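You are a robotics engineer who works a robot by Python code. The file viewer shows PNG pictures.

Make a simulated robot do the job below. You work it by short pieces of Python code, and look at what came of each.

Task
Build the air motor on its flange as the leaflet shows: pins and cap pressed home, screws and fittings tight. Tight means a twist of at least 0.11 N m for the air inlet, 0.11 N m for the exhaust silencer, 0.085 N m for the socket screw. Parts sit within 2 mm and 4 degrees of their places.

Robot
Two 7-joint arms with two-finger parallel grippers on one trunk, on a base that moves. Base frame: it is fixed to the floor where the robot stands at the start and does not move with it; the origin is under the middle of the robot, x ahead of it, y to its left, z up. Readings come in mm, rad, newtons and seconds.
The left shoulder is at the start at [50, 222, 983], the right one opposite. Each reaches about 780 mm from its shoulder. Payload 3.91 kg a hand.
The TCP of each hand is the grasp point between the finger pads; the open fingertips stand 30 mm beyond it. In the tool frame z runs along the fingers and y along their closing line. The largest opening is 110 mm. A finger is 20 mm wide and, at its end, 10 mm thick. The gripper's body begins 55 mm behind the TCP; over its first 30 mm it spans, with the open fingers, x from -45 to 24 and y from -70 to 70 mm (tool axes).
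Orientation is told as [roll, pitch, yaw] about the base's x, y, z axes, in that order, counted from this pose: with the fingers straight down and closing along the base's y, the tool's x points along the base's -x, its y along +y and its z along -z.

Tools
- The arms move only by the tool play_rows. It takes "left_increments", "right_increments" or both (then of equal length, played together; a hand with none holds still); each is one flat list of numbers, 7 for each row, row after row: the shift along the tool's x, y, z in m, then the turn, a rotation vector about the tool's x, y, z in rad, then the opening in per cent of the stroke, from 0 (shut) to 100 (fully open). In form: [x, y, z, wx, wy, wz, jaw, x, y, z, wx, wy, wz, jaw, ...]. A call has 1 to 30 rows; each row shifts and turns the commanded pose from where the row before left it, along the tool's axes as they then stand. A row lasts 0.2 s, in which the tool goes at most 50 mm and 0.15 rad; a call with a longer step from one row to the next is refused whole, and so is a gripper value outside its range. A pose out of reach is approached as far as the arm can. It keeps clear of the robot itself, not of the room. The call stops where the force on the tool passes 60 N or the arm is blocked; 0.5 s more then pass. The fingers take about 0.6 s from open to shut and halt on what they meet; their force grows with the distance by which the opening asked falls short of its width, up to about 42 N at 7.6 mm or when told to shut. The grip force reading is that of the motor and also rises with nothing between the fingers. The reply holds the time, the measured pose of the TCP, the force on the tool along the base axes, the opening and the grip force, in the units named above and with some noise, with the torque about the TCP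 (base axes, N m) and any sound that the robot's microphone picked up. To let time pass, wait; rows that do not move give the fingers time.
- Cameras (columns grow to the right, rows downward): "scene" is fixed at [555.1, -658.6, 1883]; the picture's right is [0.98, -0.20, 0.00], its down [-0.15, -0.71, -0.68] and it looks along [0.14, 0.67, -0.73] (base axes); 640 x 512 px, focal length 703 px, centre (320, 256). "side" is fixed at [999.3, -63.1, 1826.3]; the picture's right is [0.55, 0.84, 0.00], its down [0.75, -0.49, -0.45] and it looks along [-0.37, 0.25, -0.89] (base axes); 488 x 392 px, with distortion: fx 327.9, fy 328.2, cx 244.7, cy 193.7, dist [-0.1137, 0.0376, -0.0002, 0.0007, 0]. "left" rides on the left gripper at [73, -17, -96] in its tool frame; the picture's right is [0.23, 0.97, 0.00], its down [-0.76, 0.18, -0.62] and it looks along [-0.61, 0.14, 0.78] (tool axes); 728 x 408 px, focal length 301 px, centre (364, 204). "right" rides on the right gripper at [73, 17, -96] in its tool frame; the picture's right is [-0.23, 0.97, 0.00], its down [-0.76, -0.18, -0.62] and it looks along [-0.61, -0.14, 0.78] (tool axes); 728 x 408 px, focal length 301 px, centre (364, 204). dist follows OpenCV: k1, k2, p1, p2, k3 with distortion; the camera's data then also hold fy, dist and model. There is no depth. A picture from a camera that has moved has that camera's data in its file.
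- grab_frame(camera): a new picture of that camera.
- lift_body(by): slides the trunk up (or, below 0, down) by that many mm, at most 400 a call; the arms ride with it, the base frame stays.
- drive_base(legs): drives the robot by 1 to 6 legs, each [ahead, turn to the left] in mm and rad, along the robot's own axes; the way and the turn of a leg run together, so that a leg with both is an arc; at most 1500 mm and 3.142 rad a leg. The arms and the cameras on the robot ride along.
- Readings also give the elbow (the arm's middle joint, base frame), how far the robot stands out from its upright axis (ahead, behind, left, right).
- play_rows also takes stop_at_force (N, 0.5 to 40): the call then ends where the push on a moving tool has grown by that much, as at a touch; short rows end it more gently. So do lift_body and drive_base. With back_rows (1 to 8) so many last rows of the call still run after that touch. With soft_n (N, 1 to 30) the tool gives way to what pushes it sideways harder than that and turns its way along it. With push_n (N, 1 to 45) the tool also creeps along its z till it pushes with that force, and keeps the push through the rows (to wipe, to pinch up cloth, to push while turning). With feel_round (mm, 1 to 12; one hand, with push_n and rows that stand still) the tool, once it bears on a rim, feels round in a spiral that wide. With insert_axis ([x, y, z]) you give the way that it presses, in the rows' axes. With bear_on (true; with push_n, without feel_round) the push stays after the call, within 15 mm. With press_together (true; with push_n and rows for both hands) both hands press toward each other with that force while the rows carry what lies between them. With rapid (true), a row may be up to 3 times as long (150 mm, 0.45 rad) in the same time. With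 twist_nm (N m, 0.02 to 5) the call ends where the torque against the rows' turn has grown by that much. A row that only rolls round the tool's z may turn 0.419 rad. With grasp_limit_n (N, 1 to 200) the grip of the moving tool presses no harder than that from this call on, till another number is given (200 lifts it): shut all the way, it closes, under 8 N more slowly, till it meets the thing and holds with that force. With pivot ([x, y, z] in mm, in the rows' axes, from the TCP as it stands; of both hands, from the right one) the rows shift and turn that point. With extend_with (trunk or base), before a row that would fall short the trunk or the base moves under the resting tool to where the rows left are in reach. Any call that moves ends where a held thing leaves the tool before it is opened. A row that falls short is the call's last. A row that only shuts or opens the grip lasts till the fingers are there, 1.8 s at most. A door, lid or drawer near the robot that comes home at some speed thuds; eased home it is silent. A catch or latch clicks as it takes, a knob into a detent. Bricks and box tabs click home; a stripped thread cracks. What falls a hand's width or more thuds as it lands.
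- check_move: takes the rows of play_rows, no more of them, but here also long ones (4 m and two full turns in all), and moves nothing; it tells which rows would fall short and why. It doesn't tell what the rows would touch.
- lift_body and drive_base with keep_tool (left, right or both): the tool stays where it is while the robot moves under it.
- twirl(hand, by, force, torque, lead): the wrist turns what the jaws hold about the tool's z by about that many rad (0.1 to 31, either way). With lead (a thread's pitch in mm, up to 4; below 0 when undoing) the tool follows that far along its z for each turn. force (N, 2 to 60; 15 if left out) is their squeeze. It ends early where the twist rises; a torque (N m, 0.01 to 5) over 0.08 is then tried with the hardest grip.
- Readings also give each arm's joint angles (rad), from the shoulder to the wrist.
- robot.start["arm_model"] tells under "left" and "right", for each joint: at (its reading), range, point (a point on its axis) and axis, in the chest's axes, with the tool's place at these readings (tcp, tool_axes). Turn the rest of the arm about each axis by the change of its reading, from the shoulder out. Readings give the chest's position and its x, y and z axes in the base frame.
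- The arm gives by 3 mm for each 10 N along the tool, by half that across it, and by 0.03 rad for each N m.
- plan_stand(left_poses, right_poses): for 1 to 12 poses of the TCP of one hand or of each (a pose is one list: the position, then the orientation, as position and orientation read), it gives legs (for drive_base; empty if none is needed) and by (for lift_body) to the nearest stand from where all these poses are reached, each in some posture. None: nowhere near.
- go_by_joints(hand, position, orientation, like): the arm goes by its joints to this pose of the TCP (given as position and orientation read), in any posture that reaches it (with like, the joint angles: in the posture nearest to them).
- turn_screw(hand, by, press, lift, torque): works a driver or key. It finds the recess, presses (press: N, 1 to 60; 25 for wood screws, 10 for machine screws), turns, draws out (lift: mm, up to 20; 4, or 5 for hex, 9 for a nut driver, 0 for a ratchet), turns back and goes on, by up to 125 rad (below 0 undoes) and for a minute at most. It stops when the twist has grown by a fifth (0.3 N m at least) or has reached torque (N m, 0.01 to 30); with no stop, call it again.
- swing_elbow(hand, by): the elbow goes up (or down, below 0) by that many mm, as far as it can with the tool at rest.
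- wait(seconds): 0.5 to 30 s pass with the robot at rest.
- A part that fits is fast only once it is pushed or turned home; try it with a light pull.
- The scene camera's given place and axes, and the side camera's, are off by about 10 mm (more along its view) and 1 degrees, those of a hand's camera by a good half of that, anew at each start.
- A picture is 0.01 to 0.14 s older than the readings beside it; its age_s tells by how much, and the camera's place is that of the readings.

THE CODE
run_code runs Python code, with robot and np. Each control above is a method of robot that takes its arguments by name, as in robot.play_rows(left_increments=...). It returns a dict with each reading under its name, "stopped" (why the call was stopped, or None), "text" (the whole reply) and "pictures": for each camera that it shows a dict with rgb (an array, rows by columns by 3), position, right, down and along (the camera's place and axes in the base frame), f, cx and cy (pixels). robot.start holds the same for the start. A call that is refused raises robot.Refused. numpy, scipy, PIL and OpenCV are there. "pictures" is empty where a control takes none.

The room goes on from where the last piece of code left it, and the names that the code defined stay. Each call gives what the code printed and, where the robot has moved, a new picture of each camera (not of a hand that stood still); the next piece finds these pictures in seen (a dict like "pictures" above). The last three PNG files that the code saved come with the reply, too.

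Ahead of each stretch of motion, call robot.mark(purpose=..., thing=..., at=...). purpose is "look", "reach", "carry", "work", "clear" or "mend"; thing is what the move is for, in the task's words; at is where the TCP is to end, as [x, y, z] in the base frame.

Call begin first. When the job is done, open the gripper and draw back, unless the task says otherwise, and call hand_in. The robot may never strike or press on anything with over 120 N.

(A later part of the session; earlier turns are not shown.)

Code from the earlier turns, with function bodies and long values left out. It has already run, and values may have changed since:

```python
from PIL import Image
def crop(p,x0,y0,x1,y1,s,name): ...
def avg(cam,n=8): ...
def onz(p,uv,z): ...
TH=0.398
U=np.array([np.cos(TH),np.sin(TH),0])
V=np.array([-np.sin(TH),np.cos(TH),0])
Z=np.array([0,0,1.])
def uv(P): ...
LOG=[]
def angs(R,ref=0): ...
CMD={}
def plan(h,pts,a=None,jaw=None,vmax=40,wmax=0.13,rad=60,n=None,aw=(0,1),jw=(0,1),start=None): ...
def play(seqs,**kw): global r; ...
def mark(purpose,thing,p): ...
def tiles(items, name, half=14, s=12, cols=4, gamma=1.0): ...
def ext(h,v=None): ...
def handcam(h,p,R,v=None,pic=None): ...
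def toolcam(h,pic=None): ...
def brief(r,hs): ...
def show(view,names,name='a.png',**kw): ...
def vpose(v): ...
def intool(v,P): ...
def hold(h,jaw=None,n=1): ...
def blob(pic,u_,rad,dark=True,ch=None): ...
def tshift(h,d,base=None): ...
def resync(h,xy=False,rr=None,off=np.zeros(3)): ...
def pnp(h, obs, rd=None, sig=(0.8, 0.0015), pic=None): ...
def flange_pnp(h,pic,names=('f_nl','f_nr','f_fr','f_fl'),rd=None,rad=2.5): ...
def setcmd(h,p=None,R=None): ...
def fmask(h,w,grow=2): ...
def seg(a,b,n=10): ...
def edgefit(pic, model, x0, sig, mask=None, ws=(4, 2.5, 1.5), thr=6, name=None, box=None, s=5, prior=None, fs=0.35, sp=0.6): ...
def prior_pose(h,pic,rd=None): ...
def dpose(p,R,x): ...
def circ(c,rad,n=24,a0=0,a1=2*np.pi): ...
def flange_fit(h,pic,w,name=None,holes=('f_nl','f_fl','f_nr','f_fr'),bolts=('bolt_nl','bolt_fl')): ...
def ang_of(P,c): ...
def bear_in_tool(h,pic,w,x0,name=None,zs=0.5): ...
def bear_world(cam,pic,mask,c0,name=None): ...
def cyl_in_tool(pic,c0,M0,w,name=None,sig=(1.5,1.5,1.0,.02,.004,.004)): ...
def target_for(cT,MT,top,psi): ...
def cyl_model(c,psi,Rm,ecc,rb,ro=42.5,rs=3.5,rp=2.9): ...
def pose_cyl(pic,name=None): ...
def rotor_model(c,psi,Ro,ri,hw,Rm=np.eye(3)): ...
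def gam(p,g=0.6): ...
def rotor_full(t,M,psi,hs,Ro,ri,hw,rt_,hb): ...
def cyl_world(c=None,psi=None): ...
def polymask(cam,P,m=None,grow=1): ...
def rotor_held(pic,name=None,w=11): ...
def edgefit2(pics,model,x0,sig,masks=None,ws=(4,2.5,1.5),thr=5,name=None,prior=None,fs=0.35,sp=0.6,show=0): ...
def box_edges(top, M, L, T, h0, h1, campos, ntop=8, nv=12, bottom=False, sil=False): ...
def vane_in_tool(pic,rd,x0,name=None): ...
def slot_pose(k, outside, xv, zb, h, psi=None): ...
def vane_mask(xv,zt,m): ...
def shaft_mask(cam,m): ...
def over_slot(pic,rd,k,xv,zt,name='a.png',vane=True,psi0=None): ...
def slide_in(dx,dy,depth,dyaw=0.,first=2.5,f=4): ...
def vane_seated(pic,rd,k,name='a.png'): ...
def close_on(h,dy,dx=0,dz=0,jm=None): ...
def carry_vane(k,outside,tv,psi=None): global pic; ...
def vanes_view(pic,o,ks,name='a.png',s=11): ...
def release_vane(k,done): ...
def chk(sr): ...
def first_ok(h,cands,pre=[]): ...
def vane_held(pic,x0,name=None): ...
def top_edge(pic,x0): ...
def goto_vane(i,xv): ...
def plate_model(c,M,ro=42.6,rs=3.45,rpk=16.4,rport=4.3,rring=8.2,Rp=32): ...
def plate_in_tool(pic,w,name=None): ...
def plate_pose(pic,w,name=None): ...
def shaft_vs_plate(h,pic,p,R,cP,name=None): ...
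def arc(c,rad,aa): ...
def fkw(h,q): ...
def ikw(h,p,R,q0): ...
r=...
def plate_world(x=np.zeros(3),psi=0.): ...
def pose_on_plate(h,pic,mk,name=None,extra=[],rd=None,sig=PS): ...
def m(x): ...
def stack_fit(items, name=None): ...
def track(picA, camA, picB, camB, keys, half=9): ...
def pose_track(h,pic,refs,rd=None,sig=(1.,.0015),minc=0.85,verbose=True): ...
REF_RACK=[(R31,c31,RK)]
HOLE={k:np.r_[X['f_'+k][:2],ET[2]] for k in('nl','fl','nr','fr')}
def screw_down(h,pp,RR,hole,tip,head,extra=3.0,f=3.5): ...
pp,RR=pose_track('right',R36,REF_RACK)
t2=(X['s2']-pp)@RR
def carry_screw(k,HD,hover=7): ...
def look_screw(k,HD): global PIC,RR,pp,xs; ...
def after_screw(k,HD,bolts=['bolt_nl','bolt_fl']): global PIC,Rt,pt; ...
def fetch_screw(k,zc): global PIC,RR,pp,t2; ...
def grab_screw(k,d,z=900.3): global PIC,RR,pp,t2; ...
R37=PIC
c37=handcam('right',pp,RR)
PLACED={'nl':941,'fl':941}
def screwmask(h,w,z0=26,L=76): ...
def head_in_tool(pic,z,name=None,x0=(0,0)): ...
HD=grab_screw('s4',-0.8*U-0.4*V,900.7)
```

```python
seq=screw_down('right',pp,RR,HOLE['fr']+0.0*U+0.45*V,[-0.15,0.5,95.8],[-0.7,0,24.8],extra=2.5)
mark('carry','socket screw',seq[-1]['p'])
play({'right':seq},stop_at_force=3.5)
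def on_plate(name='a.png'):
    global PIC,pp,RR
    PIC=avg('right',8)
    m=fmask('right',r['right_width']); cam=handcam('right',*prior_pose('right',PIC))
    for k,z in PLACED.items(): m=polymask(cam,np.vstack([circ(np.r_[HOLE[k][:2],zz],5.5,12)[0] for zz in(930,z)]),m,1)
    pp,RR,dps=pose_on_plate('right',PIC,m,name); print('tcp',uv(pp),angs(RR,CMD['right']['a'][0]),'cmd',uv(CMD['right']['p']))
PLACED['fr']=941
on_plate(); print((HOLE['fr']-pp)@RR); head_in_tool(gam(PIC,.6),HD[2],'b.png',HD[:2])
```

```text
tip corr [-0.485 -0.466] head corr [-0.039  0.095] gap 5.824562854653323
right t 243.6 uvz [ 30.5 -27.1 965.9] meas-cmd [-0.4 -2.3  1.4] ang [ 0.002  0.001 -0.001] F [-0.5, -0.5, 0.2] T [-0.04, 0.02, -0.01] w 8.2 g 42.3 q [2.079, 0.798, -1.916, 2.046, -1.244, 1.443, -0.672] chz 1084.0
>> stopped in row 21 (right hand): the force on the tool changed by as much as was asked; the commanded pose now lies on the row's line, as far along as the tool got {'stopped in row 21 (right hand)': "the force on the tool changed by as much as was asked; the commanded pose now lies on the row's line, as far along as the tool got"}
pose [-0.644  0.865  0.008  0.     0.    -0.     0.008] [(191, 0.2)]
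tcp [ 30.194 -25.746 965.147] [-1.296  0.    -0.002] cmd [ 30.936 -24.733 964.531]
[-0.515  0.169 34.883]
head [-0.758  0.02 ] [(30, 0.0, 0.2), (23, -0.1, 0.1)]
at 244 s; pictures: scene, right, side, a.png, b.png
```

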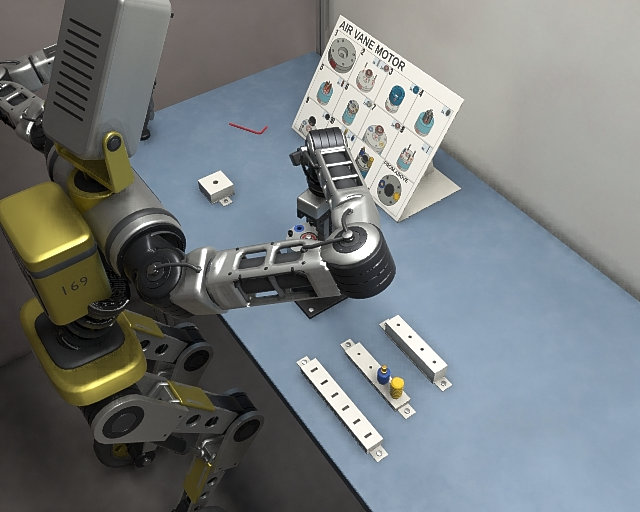

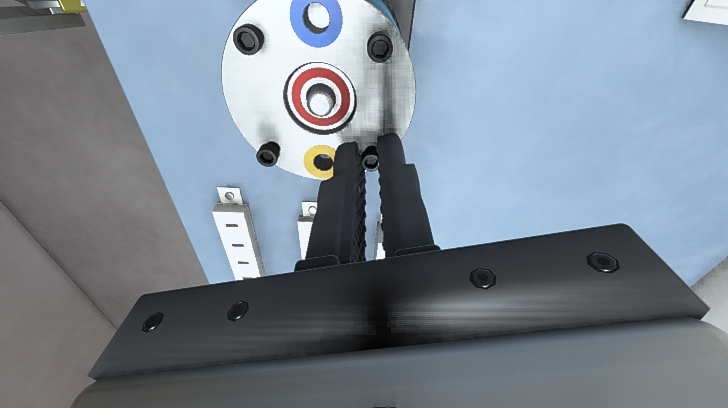

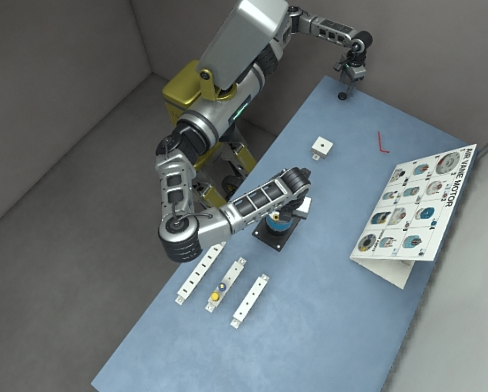

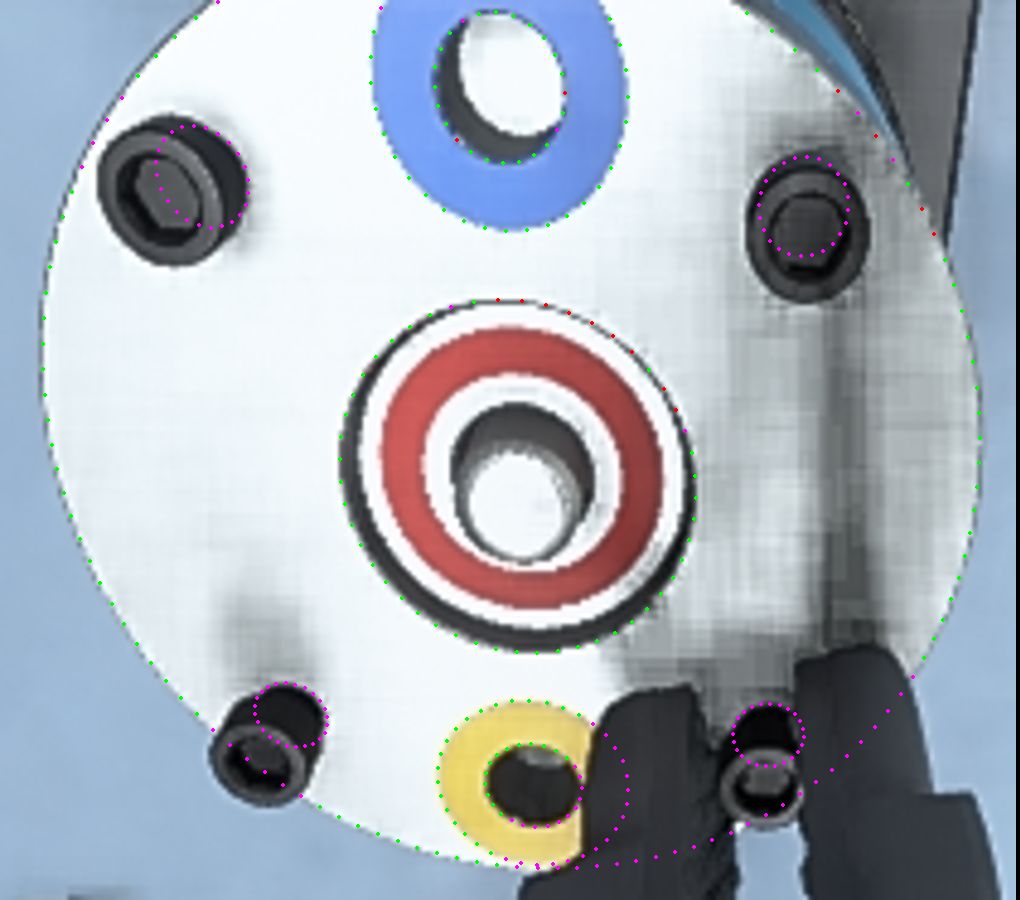

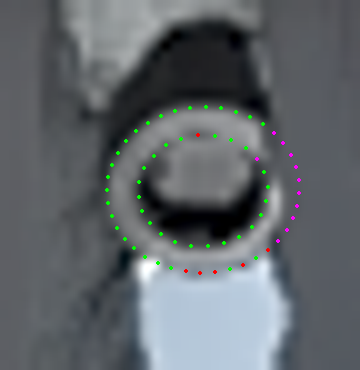

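```python
mark('work','socket screw',np.r_[HOLE['fr'][:2],961.2])
r=robot.twirl(hand='right',by=31,force=25,torque=0.15,lead=0.9); LOG.append(r)
print(r['text'])
```

```text
t: 307.7
left_position: [417.6, 814.3, 890.3]
left_orientation: [0.007, 0.002, 1.298]
left_contact_force: [0.8, 0.3, -0.4]
left_mean force: [0.23, -0.2, 0.07]
left_ft_torque: [0.0, 0.0, 0.03]
left_width: 54.5
left_finger_force: 0.1
left_joint angles: [2.161, 1.833, -2.047, 1.936, -1.672, 1.719, -2.117]
left_elbow: [150.1, 718.6, 1043.1]
right_position: [759.3, 238.7, 962.8]
right_orientation: [-0.003, -0.006, 1.878]
right_contact_force: [-0.3, -0.3, -0.5]
right_mean force: [-0.32, 0.0, 0.13]
right_ft_torque: [0.0, 0.0, -0.01]
right_width: 15.8
right_finger_force: 0.0
right_joint angles: [1.426, 0.787, -1.148, 2.053, -1.517, 1.895, 2.922]
right_elbow: [762.6, -35.2, 1058.0]
trunk travel left (down, up): [-326.0, 156.0]
robot x, y, heading: [348.4, 241.8, 0.403]
stands out: [434.0, 293.0, 568.0, 488.0]
chest position: [346.8, 243.2, 1082.8]
chest axes: [[0.919, 0.3942, 0.0], [-0.3942, 0.919, 0.0], [0.0, 0.0, 1.0]]
fingers rolled: 22.34
strokes: 8
at 308 s; pictures: scene, right, side
```

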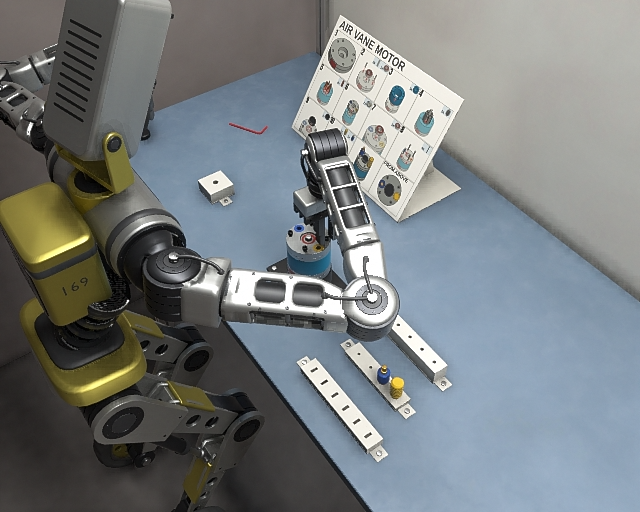

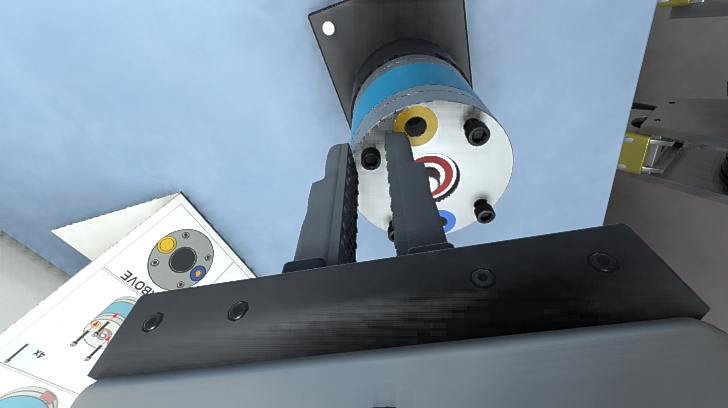

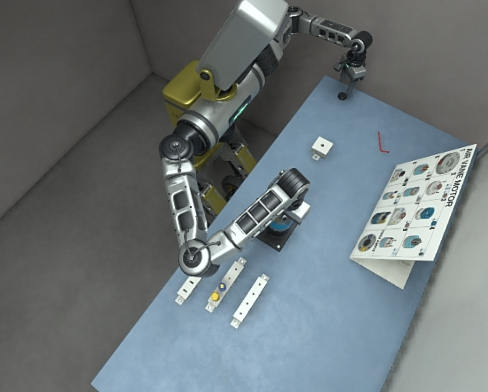

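```python
CMD['right']['a']=np.array([1.48,0,0.]); setcmd('right'); CMD['right']['jaw']=14.4
print(CMD['right'])
on_plate()
def screw_z(k,z0=937,name='b.png'):
    cam=handcam('right',pp,RR)
    def m(x):
        c=np.r_[HOLE[k][:2]+x[:2],x[2]]
        return cam,[circ(c,4.6,40),circ(c,3.1,24)]
    best=None
    for dz in(-2,-1,0,1,2):
        x,sdv,info=edgefit(gam(PIC,.6),m,[0,0,z0+dz],[.12,.12,3],fmask('right',r['right_width'],0),ws=(1.5,1.2,1),thr=4); sc_=sum(i[0] for i in info if i)-30*sum(i[2] for i in info if i)
        if best is None or sc_>best[0]: best=(sc_,x)
    x,sdv,info=edgefit(gam(PIC,.6),m,best[1],[.12,.12,3],fmask('right',r['right_width'],0),name=name,ws=(1,),thr=4,prior=[0,0,z0]); print(k,'head',x,info); return x
screw_z('fr'); screw_z('nr',940.5,None); screw_z('nl',940.5,None)
print((HOLE['fr']-pp)@RR)
crop(gam(PIC,.6),330,90,520,240,6,'c.png')
```

```text
{'p': array([759.3, 238.7, 962.8]), 'a': array([ 1.48 ,  0.006, -0.003]), 'jaw': 14.4}
pose [-0.548 -0.354  0.376  0.     0.    -0.     0.003] [(128, 0.13)]
tcp [ 29.965 -26.562 962.597] [ 1.48   0.006 -0.004] cmd [ 30.24  -27.504 962.8  ]
fr head [ -0.152  -0.027 937.428] [(36, 0.09, 0.16), (19, 0.28, 0.4)]
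nr head [ -0.149  -0.144 941.508] [(37, 0.1, 0.18), (18, -0.3, 0.41)]
nl head [ -0.084  -0.061 941.439] [(37, 0.13, 0.17), (16, -0.39, 0.43)]
[-0.179 -0.327 32.337]
at 308 s; pictures: a.png, b.png, c.png
```

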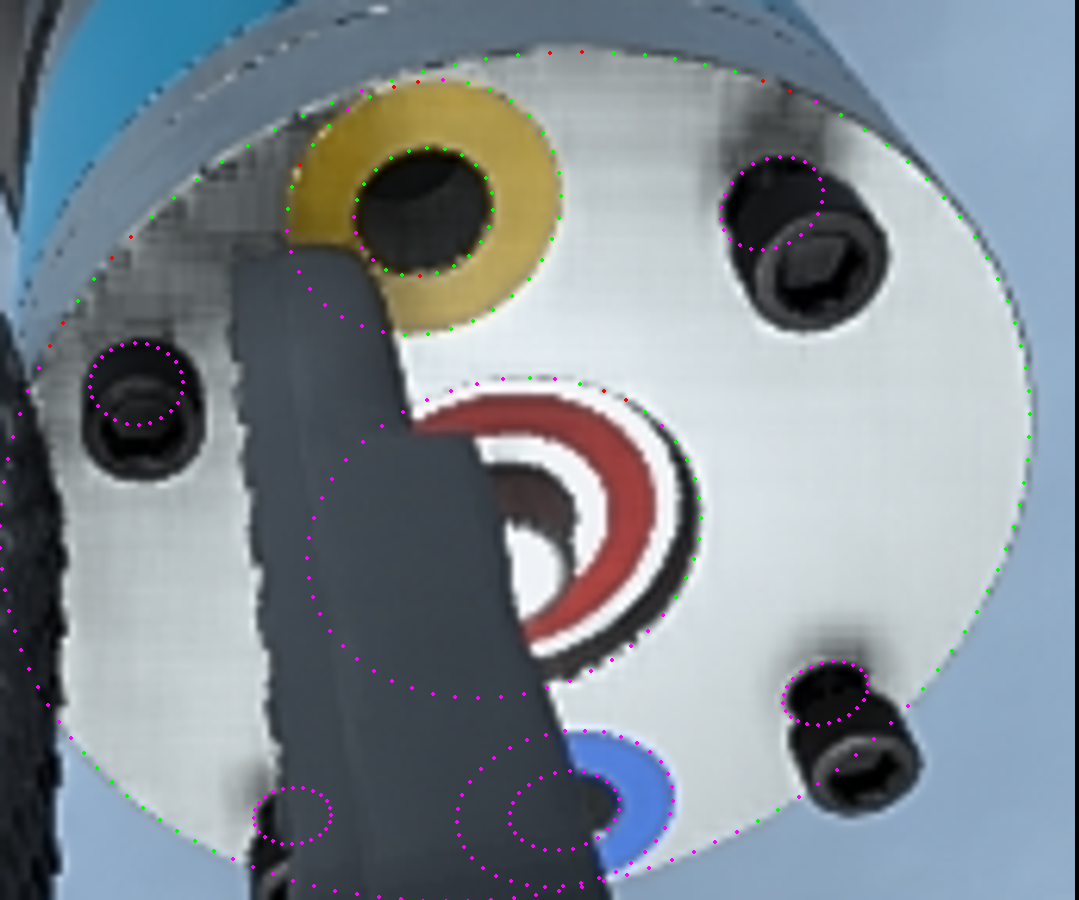

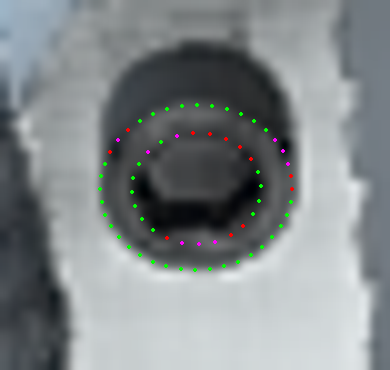

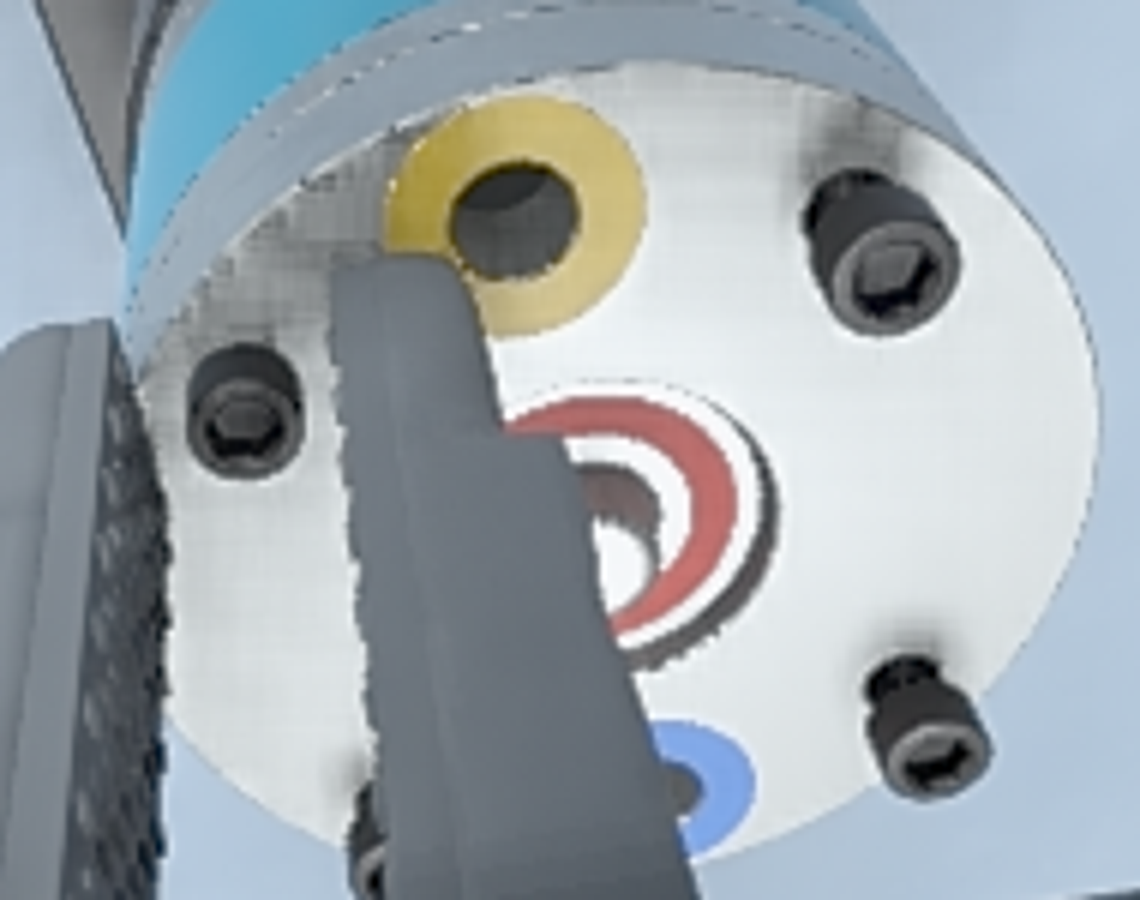

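```python
mark('work','socket screw',np.r_[HOLE['fr'][:2],961.6])
r=robot.twirl(hand='right',by=14,force=25,torque=0.15,lead=0.8); LOG.append(r)
def after_twirl(h='right'):
    print('\n'.join(l for l in r['text'].split('\n') if not l.startswith(('left' if h=='right' else 'right','trunk','robot x','stands','chest axes'))))
    y=r[h+'_orientation'][2]-TH; y=(y+np.pi)%(2*np.pi)-np.pi
    CMD[h]['a']=np.array([y,0,0.]); setcmd(h); CMD[h]['jaw']=r[h+'_width']/1.1
after_twirl(); on_plate(); screw_z('fr',936.3)
```

```text
t: 361.4
right_position: [759.6, 239.2, 962.3]
right_orientation: [-0.001, 0.012, -2.7]
right_contact_force: [-0.5, 0.5, 0.3]
right_mean force: [-0.11, -0.1, 0.0]
right_ft_torque: [0.0, 0.0, 0.0]
right_width: 15.7
right_finger_force: 0.1
right_joint angles: [1.33, 0.749, -1.033, 2.056, -1.569, 1.976, 1.22]
right_elbow: [763.7, -26.8, 1036.7]
chest position: [346.8, 243.2, 1082.8]
fingers rolled: 13.998
strokes: 6
pose [-0.591  0.669  0.152  0.    -0.    -0.     0.007] [(142, 0.2)]
tcp [ 30.438 -26.146 962.026] [-3.098 -0.012 -0.002] cmd [ 30.711 -27.159 962.3  ]
fr head [  0.011   0.013 936.311] [(40, 0.2, 0.2), (18, -0.05, 0.35)]
at 361 s; pictures: scene, right, side, a.png, b.png
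```

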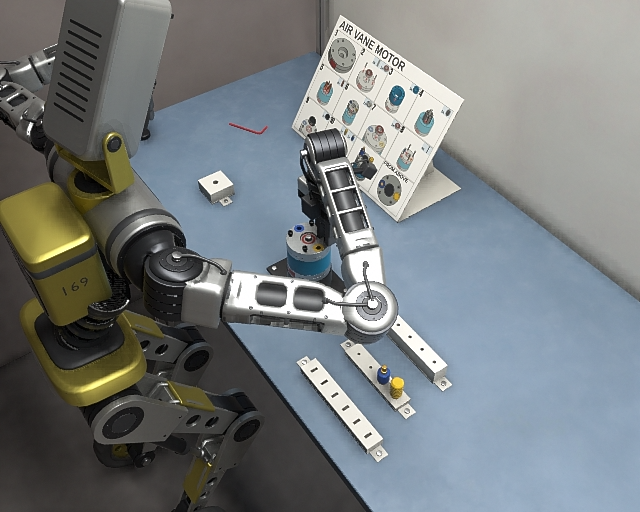

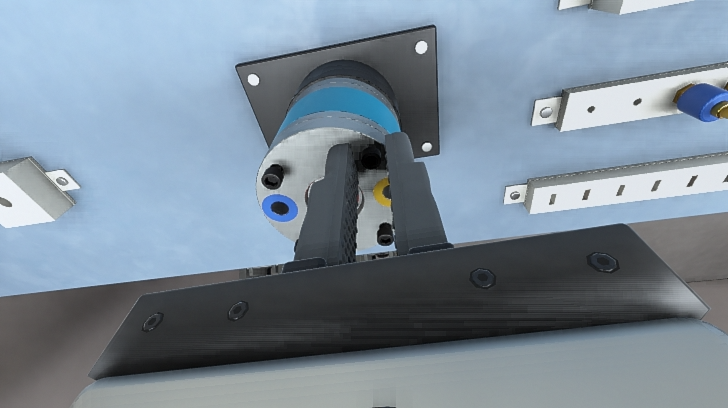

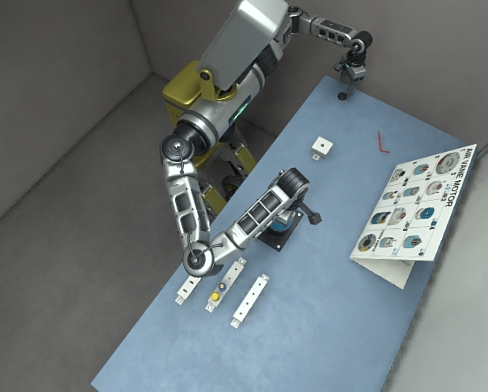

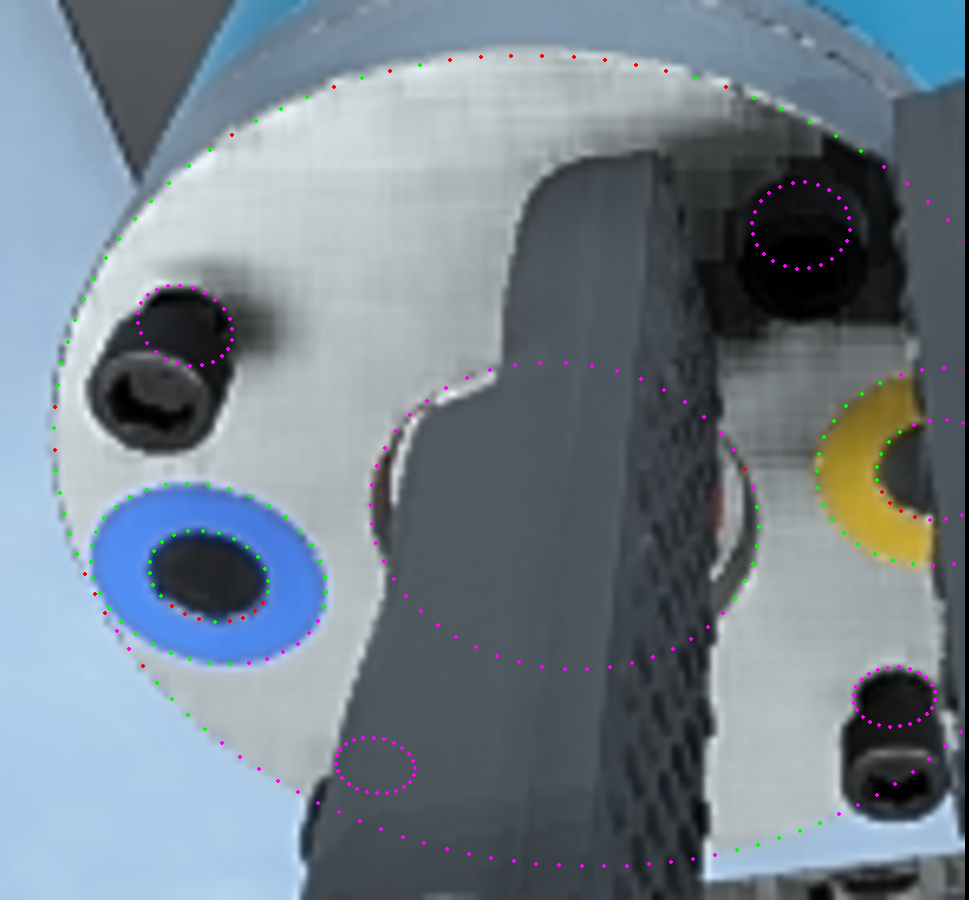

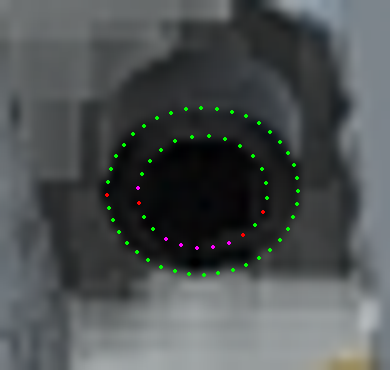

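```python
T=np.array([l['left_ft_torque'] for l in LOG[-22:]]); print(T.mean(0),T.std(0))
mm=[l for l in LOG[-60:] if 'left_mean force' in l]; print(len(mm),np.array([l['left_ft_torque'] for l in mm]).std(0))
g=robot.grab_frame(camera='right'); print(g.keys())
print({k:v for k,v in r.items() if k not in('pictures','text')})
PIC=avg('right',24)
tiles([(gam(PIC,.4),(371,157),'fr')],'a.png',half=20,s=20,cols=1)
```

```text
[-0.016  0.003 -0.002] [0.019 0.019 0.022]
20 [0.03  0.027 0.02 ]
dict_keys(['stopped', 'text', 'taken', 'pictures'])
{'stopped': None, 't': 361.4, 'left_position': [417.6, 814.3, 890.3], 'left_orientation': [0.007, 0.002, 1.298], 'left_contact_force': [0.1, 0.2, -0.8], 'left_mean force': [-0.19, -0.18, 0.09], 'left_ft_torque': [-0.05, -0.01, -0.02], 'left_width': 54.5, 'left_finger_force': 0.0, 'left_joint angles': [2.161, 1.833, -2.047, 1.936, -1.672, 1.719, -2.117], 'left_elbow': [151.6, 716.3, 1041.5], 'right_position': [759.6, 239.2, 962.3], 'right_orientation': [-0.001, 0.012, -2.7], 'right_contact_force': [-0.5, 0.5, 0.3], 'right_mean force': [-0.11, -0.1, 0.0], 'right_ft_torque': [0.0, 0.0, 0.0], 'right_width': 15.7, 'right_finger_force': 0.1, 'right_joint angles': [1.33, 0.749, -1.033, 2.056, -1.569, 1.976, 1.22], 'right_elbow': [763.7, -26.8, 1036.7], 'trunk travel left (down, up)': [-324.0, 158.0], 'robot x, y, heading': [348.4, 241.8, 0.403], 'stands out': [477.0, 293.0, 568.0, 482.0], 'chest position': [346.8, 243.2, 1082.8], 'chest axes': [[0.919, 0.3942, 0.0], [-0.3942, 0.919, 0.0], [0.0, 0.0, 1.0]], 'fingers rolled': 13.998, 'strokes': 6}
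at 361 s; pictures: a.png
```

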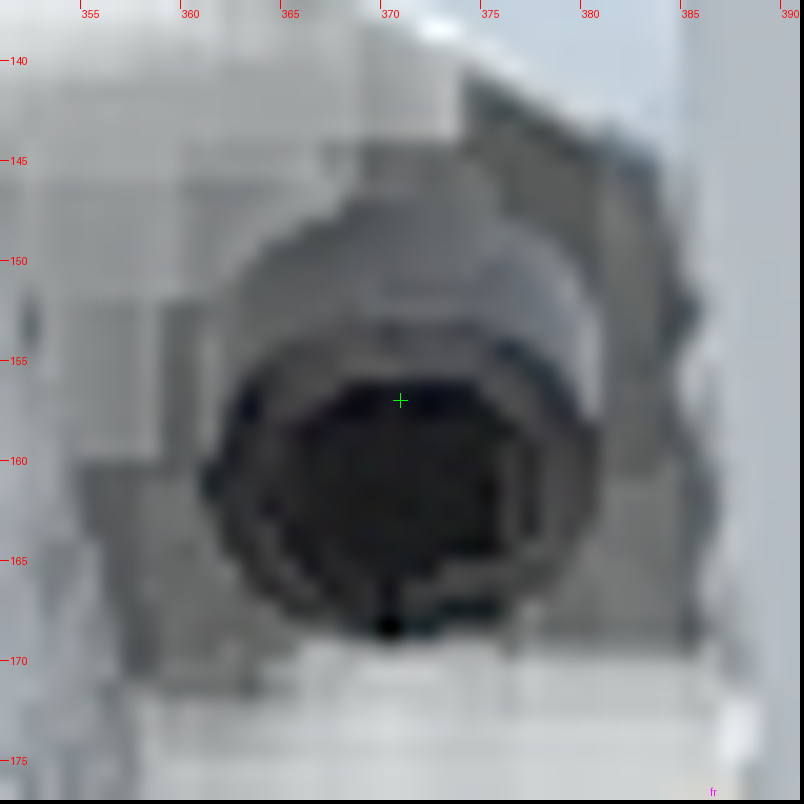

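```python
CMD['right']['a'][0]=-3.098
mark('work','socket screw',CMD['right']['p'])
play({'right':hold('right',0,1)})
def torq(h,n=4):
    global r
    T=[r[h+'_ft_torque']]
    for i in range(n): r=robot.wait(seconds=0.5); T.append(r[h+'_ft_torque'])
    T=np.array(T); print('Tz',T[:,2],'mean',T.mean(0).round(3),'F',r[h+'_mean force']); return T[:,2].mean()
def turn_rows(h,step,n,dz=0.):
    return [0,0,dz/1000,0,0,step,0]*n
r=robot.play_rows(right_increments=turn_rows('right',0.05,10),twist_nm=0.15); LOG.append(r)
print(r['stopped'],r['right_orientation'],r['right_ft_torque'],r['right_contact_force'],r['right_width'],r['right_finger_force'],r['t'])
torq('right')
```

```text
right t 362.0 uvz [ 30.7 -27.2 962.3] meas-cmd [0. 0. 0.] ang [-0.  0.  0.] F [0.0, 1.0, -0.3] T [-0.01, 0.02, 0.01] w 8.6 g 42.1 q [1.33, 0.749, -1.033, 2.056, -1.569, 1.976, 1.22] chz 1082.8
>> None {'left_mean force': [0.02, 0.27, 0.16], 'right_mean force': [0.25, 0.19, -0.22]}
None [-0.005, 0.011, 3.091] [0.01, -0.02, 0.09] [0.6, 0.3, 0.9] 8.5 42.2 366.3
Tz [0.09 0.07 0.03 0.05 0.01] mean [0.018 0.012 0.05 ] F [-0.12, -0.12, -0.03]
at 368 s; pictures: scene, right, side
```

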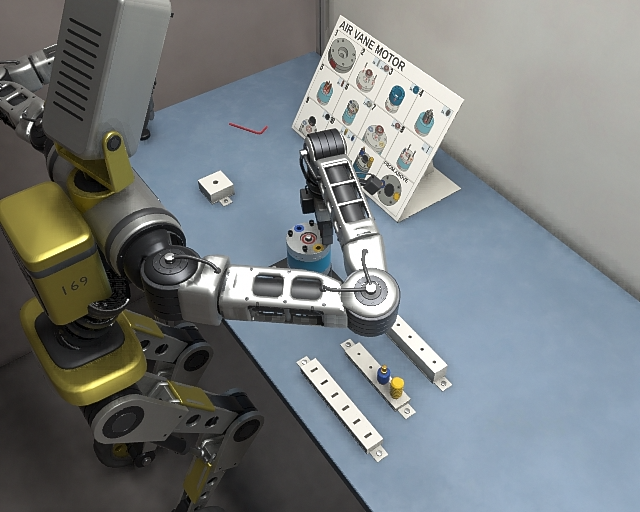

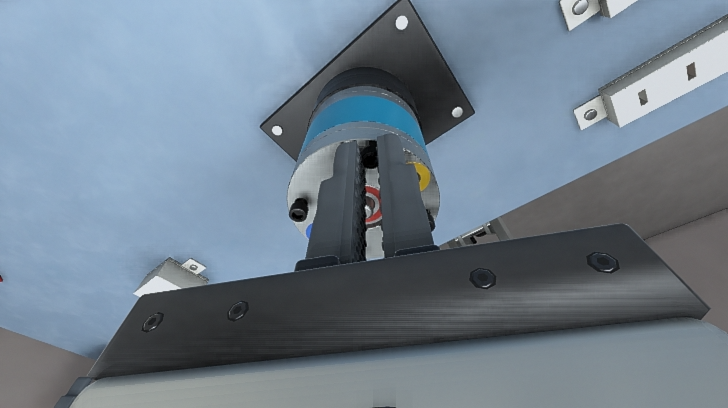

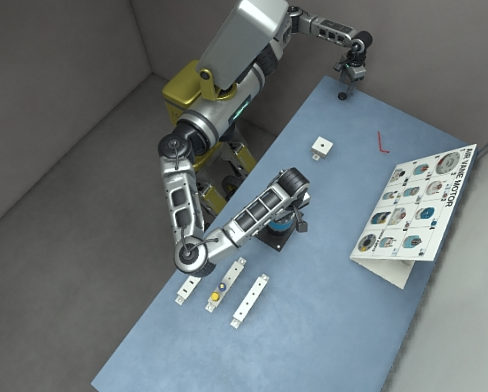

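```python
P_before=PIC
PIC=avg('right',40)
def fl_tile(items,name,half=12,s=24):
    T=[]
    for p,(u,v) in items:
        c=p['fl'][int(v)-half:int(v)+half,int(u)-half:int(u)+half].mean(-1); lo=c.min(); hi=np.percentile(c[half-6:half+6,half-7:half+7],99)*1.2
        c=np.clip((c-lo)/(hi-lo),0,1)**0.7*255
        T.append(np.array(Image.fromarray(c.astype(np.uint8)).resize((2*half*s,2*half*s),Image.BICUBIC)))
    Image.fromarray(np.hstack(T)).save(name)
fl_tile([(P_before,(371,160)),(PIC,(371,160))],'a.png')
```

```text
at 368 s; pictures: a.png
```

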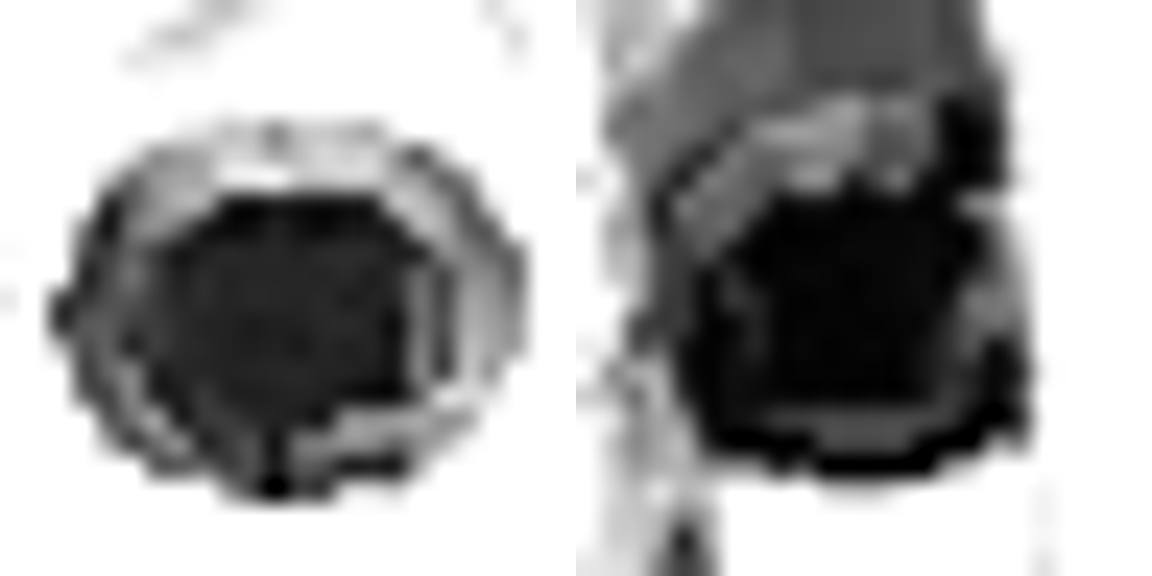

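```python
CMD['right']['a'][0]=-3.598
t0=r['t']
r=robot.play_rows(right_increments=turn_rows('right',0.05,5),twist_nm=0.11); LOG.append(r)
print(r['stopped'],r['right_orientation'],r['right_ft_torque'],r['right_contact_force'],r['right_width'],r['right_finger_force'],r['t']-t0)
print(r['text'].split('\n')[-2:])
torq('right',2)
```

```text
stopped in row 3 (right hand): the torque grew by the amount asked; the commanded pose is now the measured one [-0.005, 0.011, 2.986] [-0.06, 0.04, 0.0] [0.1, 0.2, -0.6] 8.5 42.0 1.1999999999999886
['chest axes: [[0.919, 0.3942, 0.0], [-0.3942, 0.919, 0.0], [0.0, 0.0, 1.0]]', 'stopped in row 3 (right hand): the torque grew by the amount asked; the commanded pose is now the measured one']
Tz [ 0.   -0.01 -0.04] mean [-0.033  0.013 -0.017] F [0.18, 0.28, 0.06]
at 370 s; pictures: scene, right, side
```

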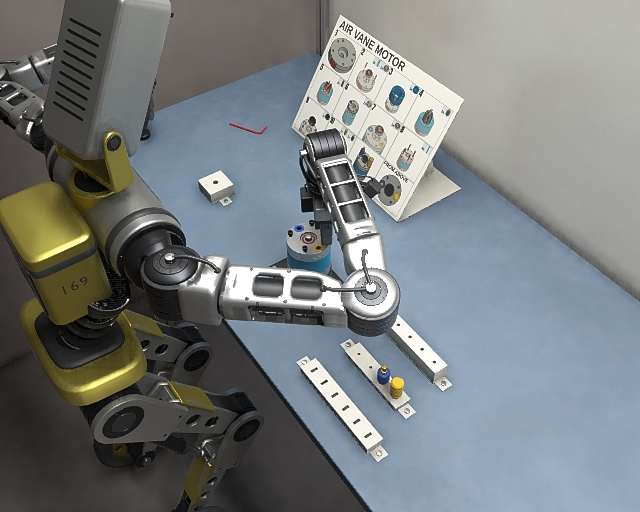

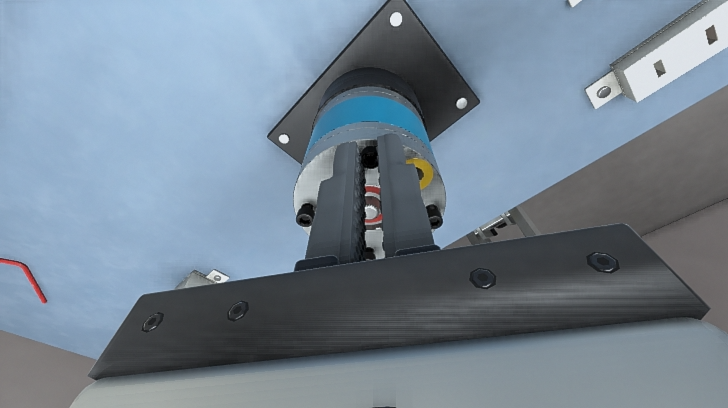

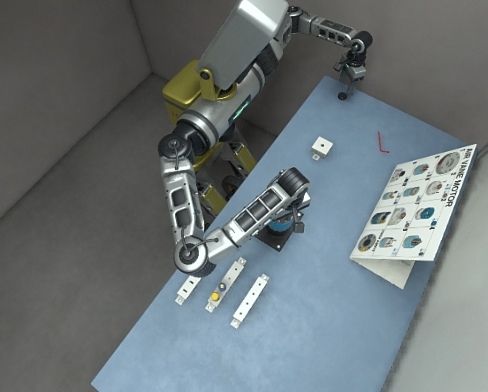

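```python
CMD['right']['a'][0]=-3.70; setcmd('right'); CMD['right']['jaw']=0.
PLACED['fr']=936.5
on_plate(None)
def hop_to(k,yaw,ztcp=966.0,jaw=19,opened=True):
    # from the true pose pp to screw k
    c=CMD['right']['p'].copy(); d=np.r_[HOLE[k][:2],ztcp]-pp; p=c+d
    pre=[] if opened else hold('right',jaw,1)
    if pre:
        mark('clear','socket screw',c+Z*16); play({'right':pre})
    top=c[2]+(981-pp[2])
    seq=plan('right',[np.r_[c[:2],top],np.r_[p[:2],top],p],a=[yaw,0,0],jaw=jaw,rad=9,vmax=20,aw=(0.1,0.85),wmax=0.14)
    seq+=[seq[-1]]
    seq=first_ok('right',[('a',seq)])
    print(np.array([np.r_[uv(s['p']),s['a'][0]] for s in seq]).round(1).tolist())
    mark('reach','socket screw',np.r_[HOLE[k][:2],ztcp])
    play({'right':seq})
    on_plate(); print('hole in tool',(HOLE[k]-pp)@RR); x=screw_z(k,941.4)
hop_to('nl',-2.3,opened=False)
```

```text
pose [-0.932 -0.082  0.249  0.     0.    -0.     0.004] [(58, 0.27)]
tcp [ 29.862 -25.739 961.958] [-3.694 -0.011 -0.006] cmd [ 31.249 -27.169 962.2  ]
right t 371.1 uvz [ 31.2 -27.2 962.2] meas-cmd [0. 0. 0.] ang [0. 0. 0.] F [0.2, 0.2, 0.0] T [-0.01, 0.02, 0.01] w 20.5 g 0.1 q [1.534, 0.815, -1.286, 2.059, -1.482, 1.806, 1.81] chz 1083.5
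>> None {'left_mean force': [0.04, -0.35, -0.03], 'right_mean force': [0.06, 0.04, -0.21]}
path a 17
[[31.2, -27.2, 963.1, -3.7], [31.2, -27.2, 965.8, -3.7], [31.2, -27.2, 970.3, -3.6], [30.8, -26.7, 976.4, -3.5], [26.5, -22.4, 981.1, -3.4], [20.5, -16.3, 981.2, -3.2], [14.5, -10.2, 981.2, -3.1], [8.4, -4.1, 981.2, -2.9], [2.4, 2.0, 981.2, -2.8], [-3.7, 8.1, 981.2, -2.7], [-9.7, 14.2, 981.2, -2.5], [-15.1, 19.7, 979.6, -2.4], [-17.1, 21.7, 974.3, -2.3], [-17.2, 21.8, 969.8, -2.3], [-17.2, 21.8, 967.1, -2.3], [-17.2, 21.8, 966.2, -2.3], [-17.2, 21.8, 966.2, -2.3]]
right t 374.6 uvz [-19.   22.6 965.3] meas-cmd [-1.7  0.8 -0.9] ang [ 0.003 -0.004  0.   ] F [0.3, 0.0, -0.4] T [0.01, -0.01, -0.02] w 20.5 g 0.0 q [1.604, 0.693, -1.339, 2.187, -1.405, 1.761, 0.674] chz 1084.3
pose [-0.187  0.406  0.277 -0.    -0.    -0.     0.006] [(238, 0.19)]
tcp [-19.131  23.16  965.546] [-2.297 -0.003  0.002] cmd [-17.244  21.841 966.242]
hole in tool [ 0.294  0.244 35.284]
nl head [ -0.116   0.064 941.004] [(34, -0.0, 0.19), (17, -0.11, 0.21)]
at 375 s; pictures: scene, right, side, a.png, b.png
```

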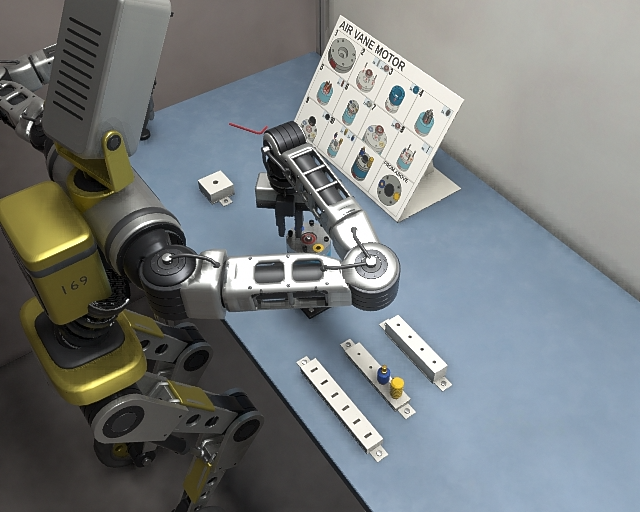

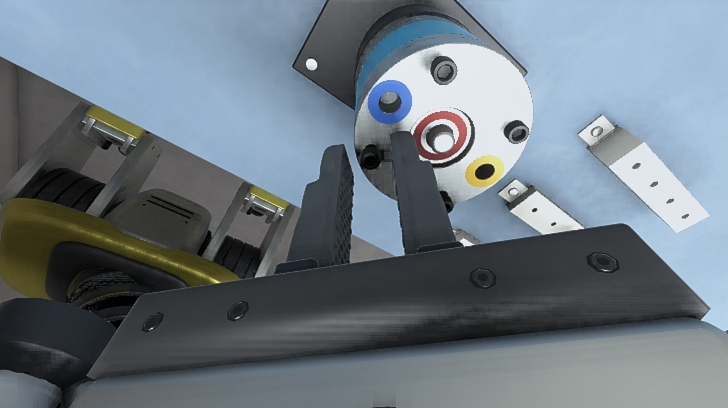

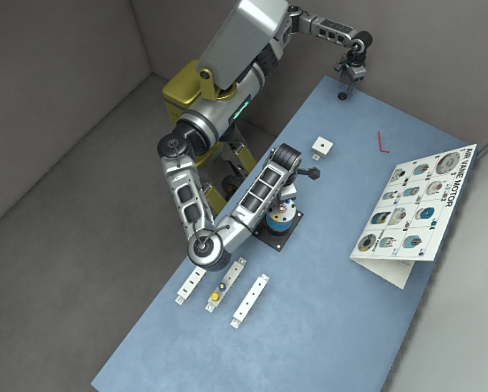

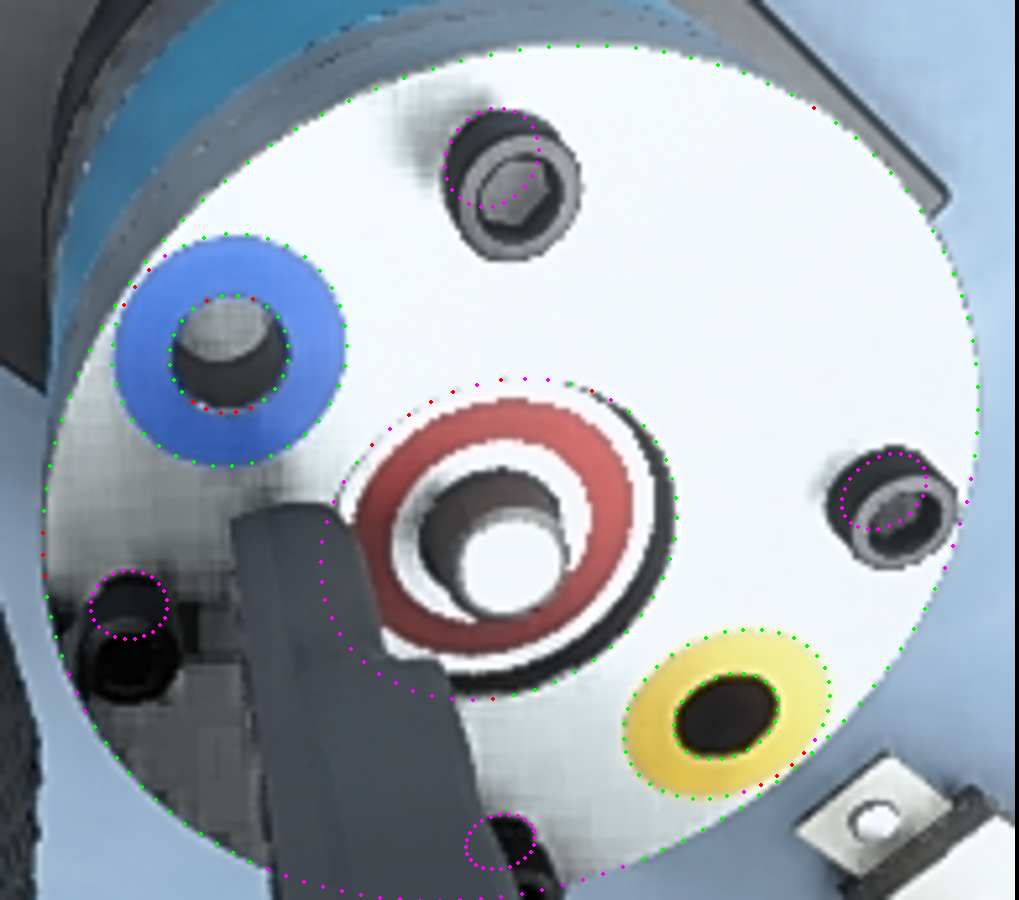

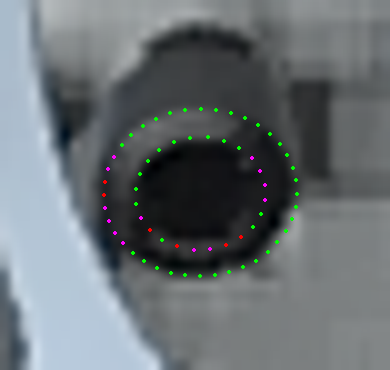

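```python
mark('work','socket screw',np.r_[HOLE['nl'][:2],961.6])
r=robot.twirl(hand='right',by=31,force=25,torque=0.11,lead=0.85); LOG.append(r)
def after_twirl(h='right'):
    print('\n'.join(l for l in r['text'].split('\n') if not l.startswith(('left' if h=='right' else 'right','trunk','robot x','stands','chest axes'))))
    y=r[h+'_orientation'][2]-TH; y0=-r[h+'_joint angles'][6]-1.8; y=y0+(y-y0+np.pi)%(2*np.pi)-np.pi
    CMD[h]['a']=np.array([y,0,0.]); setcmd(h); CMD[h]['jaw']=r[h+'_width']/1.1
after_twirl(); on_plate(); screw_z('nl',937.3); print((HOLE['nl']-pp)@RR)
```

```text
t: 438.8
right_position: [695.7, 266.5, 965.4]
right_orientation: [0.008, 0.008, 2.447]
right_contact_force: [-1.1, 0.3, 0.3]
right_mean force: [-0.12, -0.19, -0.05]
right_ft_torque: [0.02, -0.01, -0.04]
right_width: 15.6
right_finger_force: 0.2
right_joint angles: [1.445, 0.644, -1.173, 2.178, -1.466, 1.904, 2.634]
right_elbow: [773.6, 5.5, 1063.1]
chest position: [346.8, 243.2, 1084.3]
fingers rolled: 20.769
strokes: 8
pose [-0.607 -0.325 -0.472  0.     0.    -0.     0.009] [(171, 0.19)]
tcp [-18.569  23.557 964.578] [-4.235 -0.008  0.007] cmd [-17.614  22.773 965.4  ]
nl head [ -0.07   -0.063 938.497] [(38, 0.1, 0.1), (23, -0.1, 0.2)]
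[-0.063 -0.065 34.316]
at 439 s; pictures: scene, right, side, a.png, b.png
```

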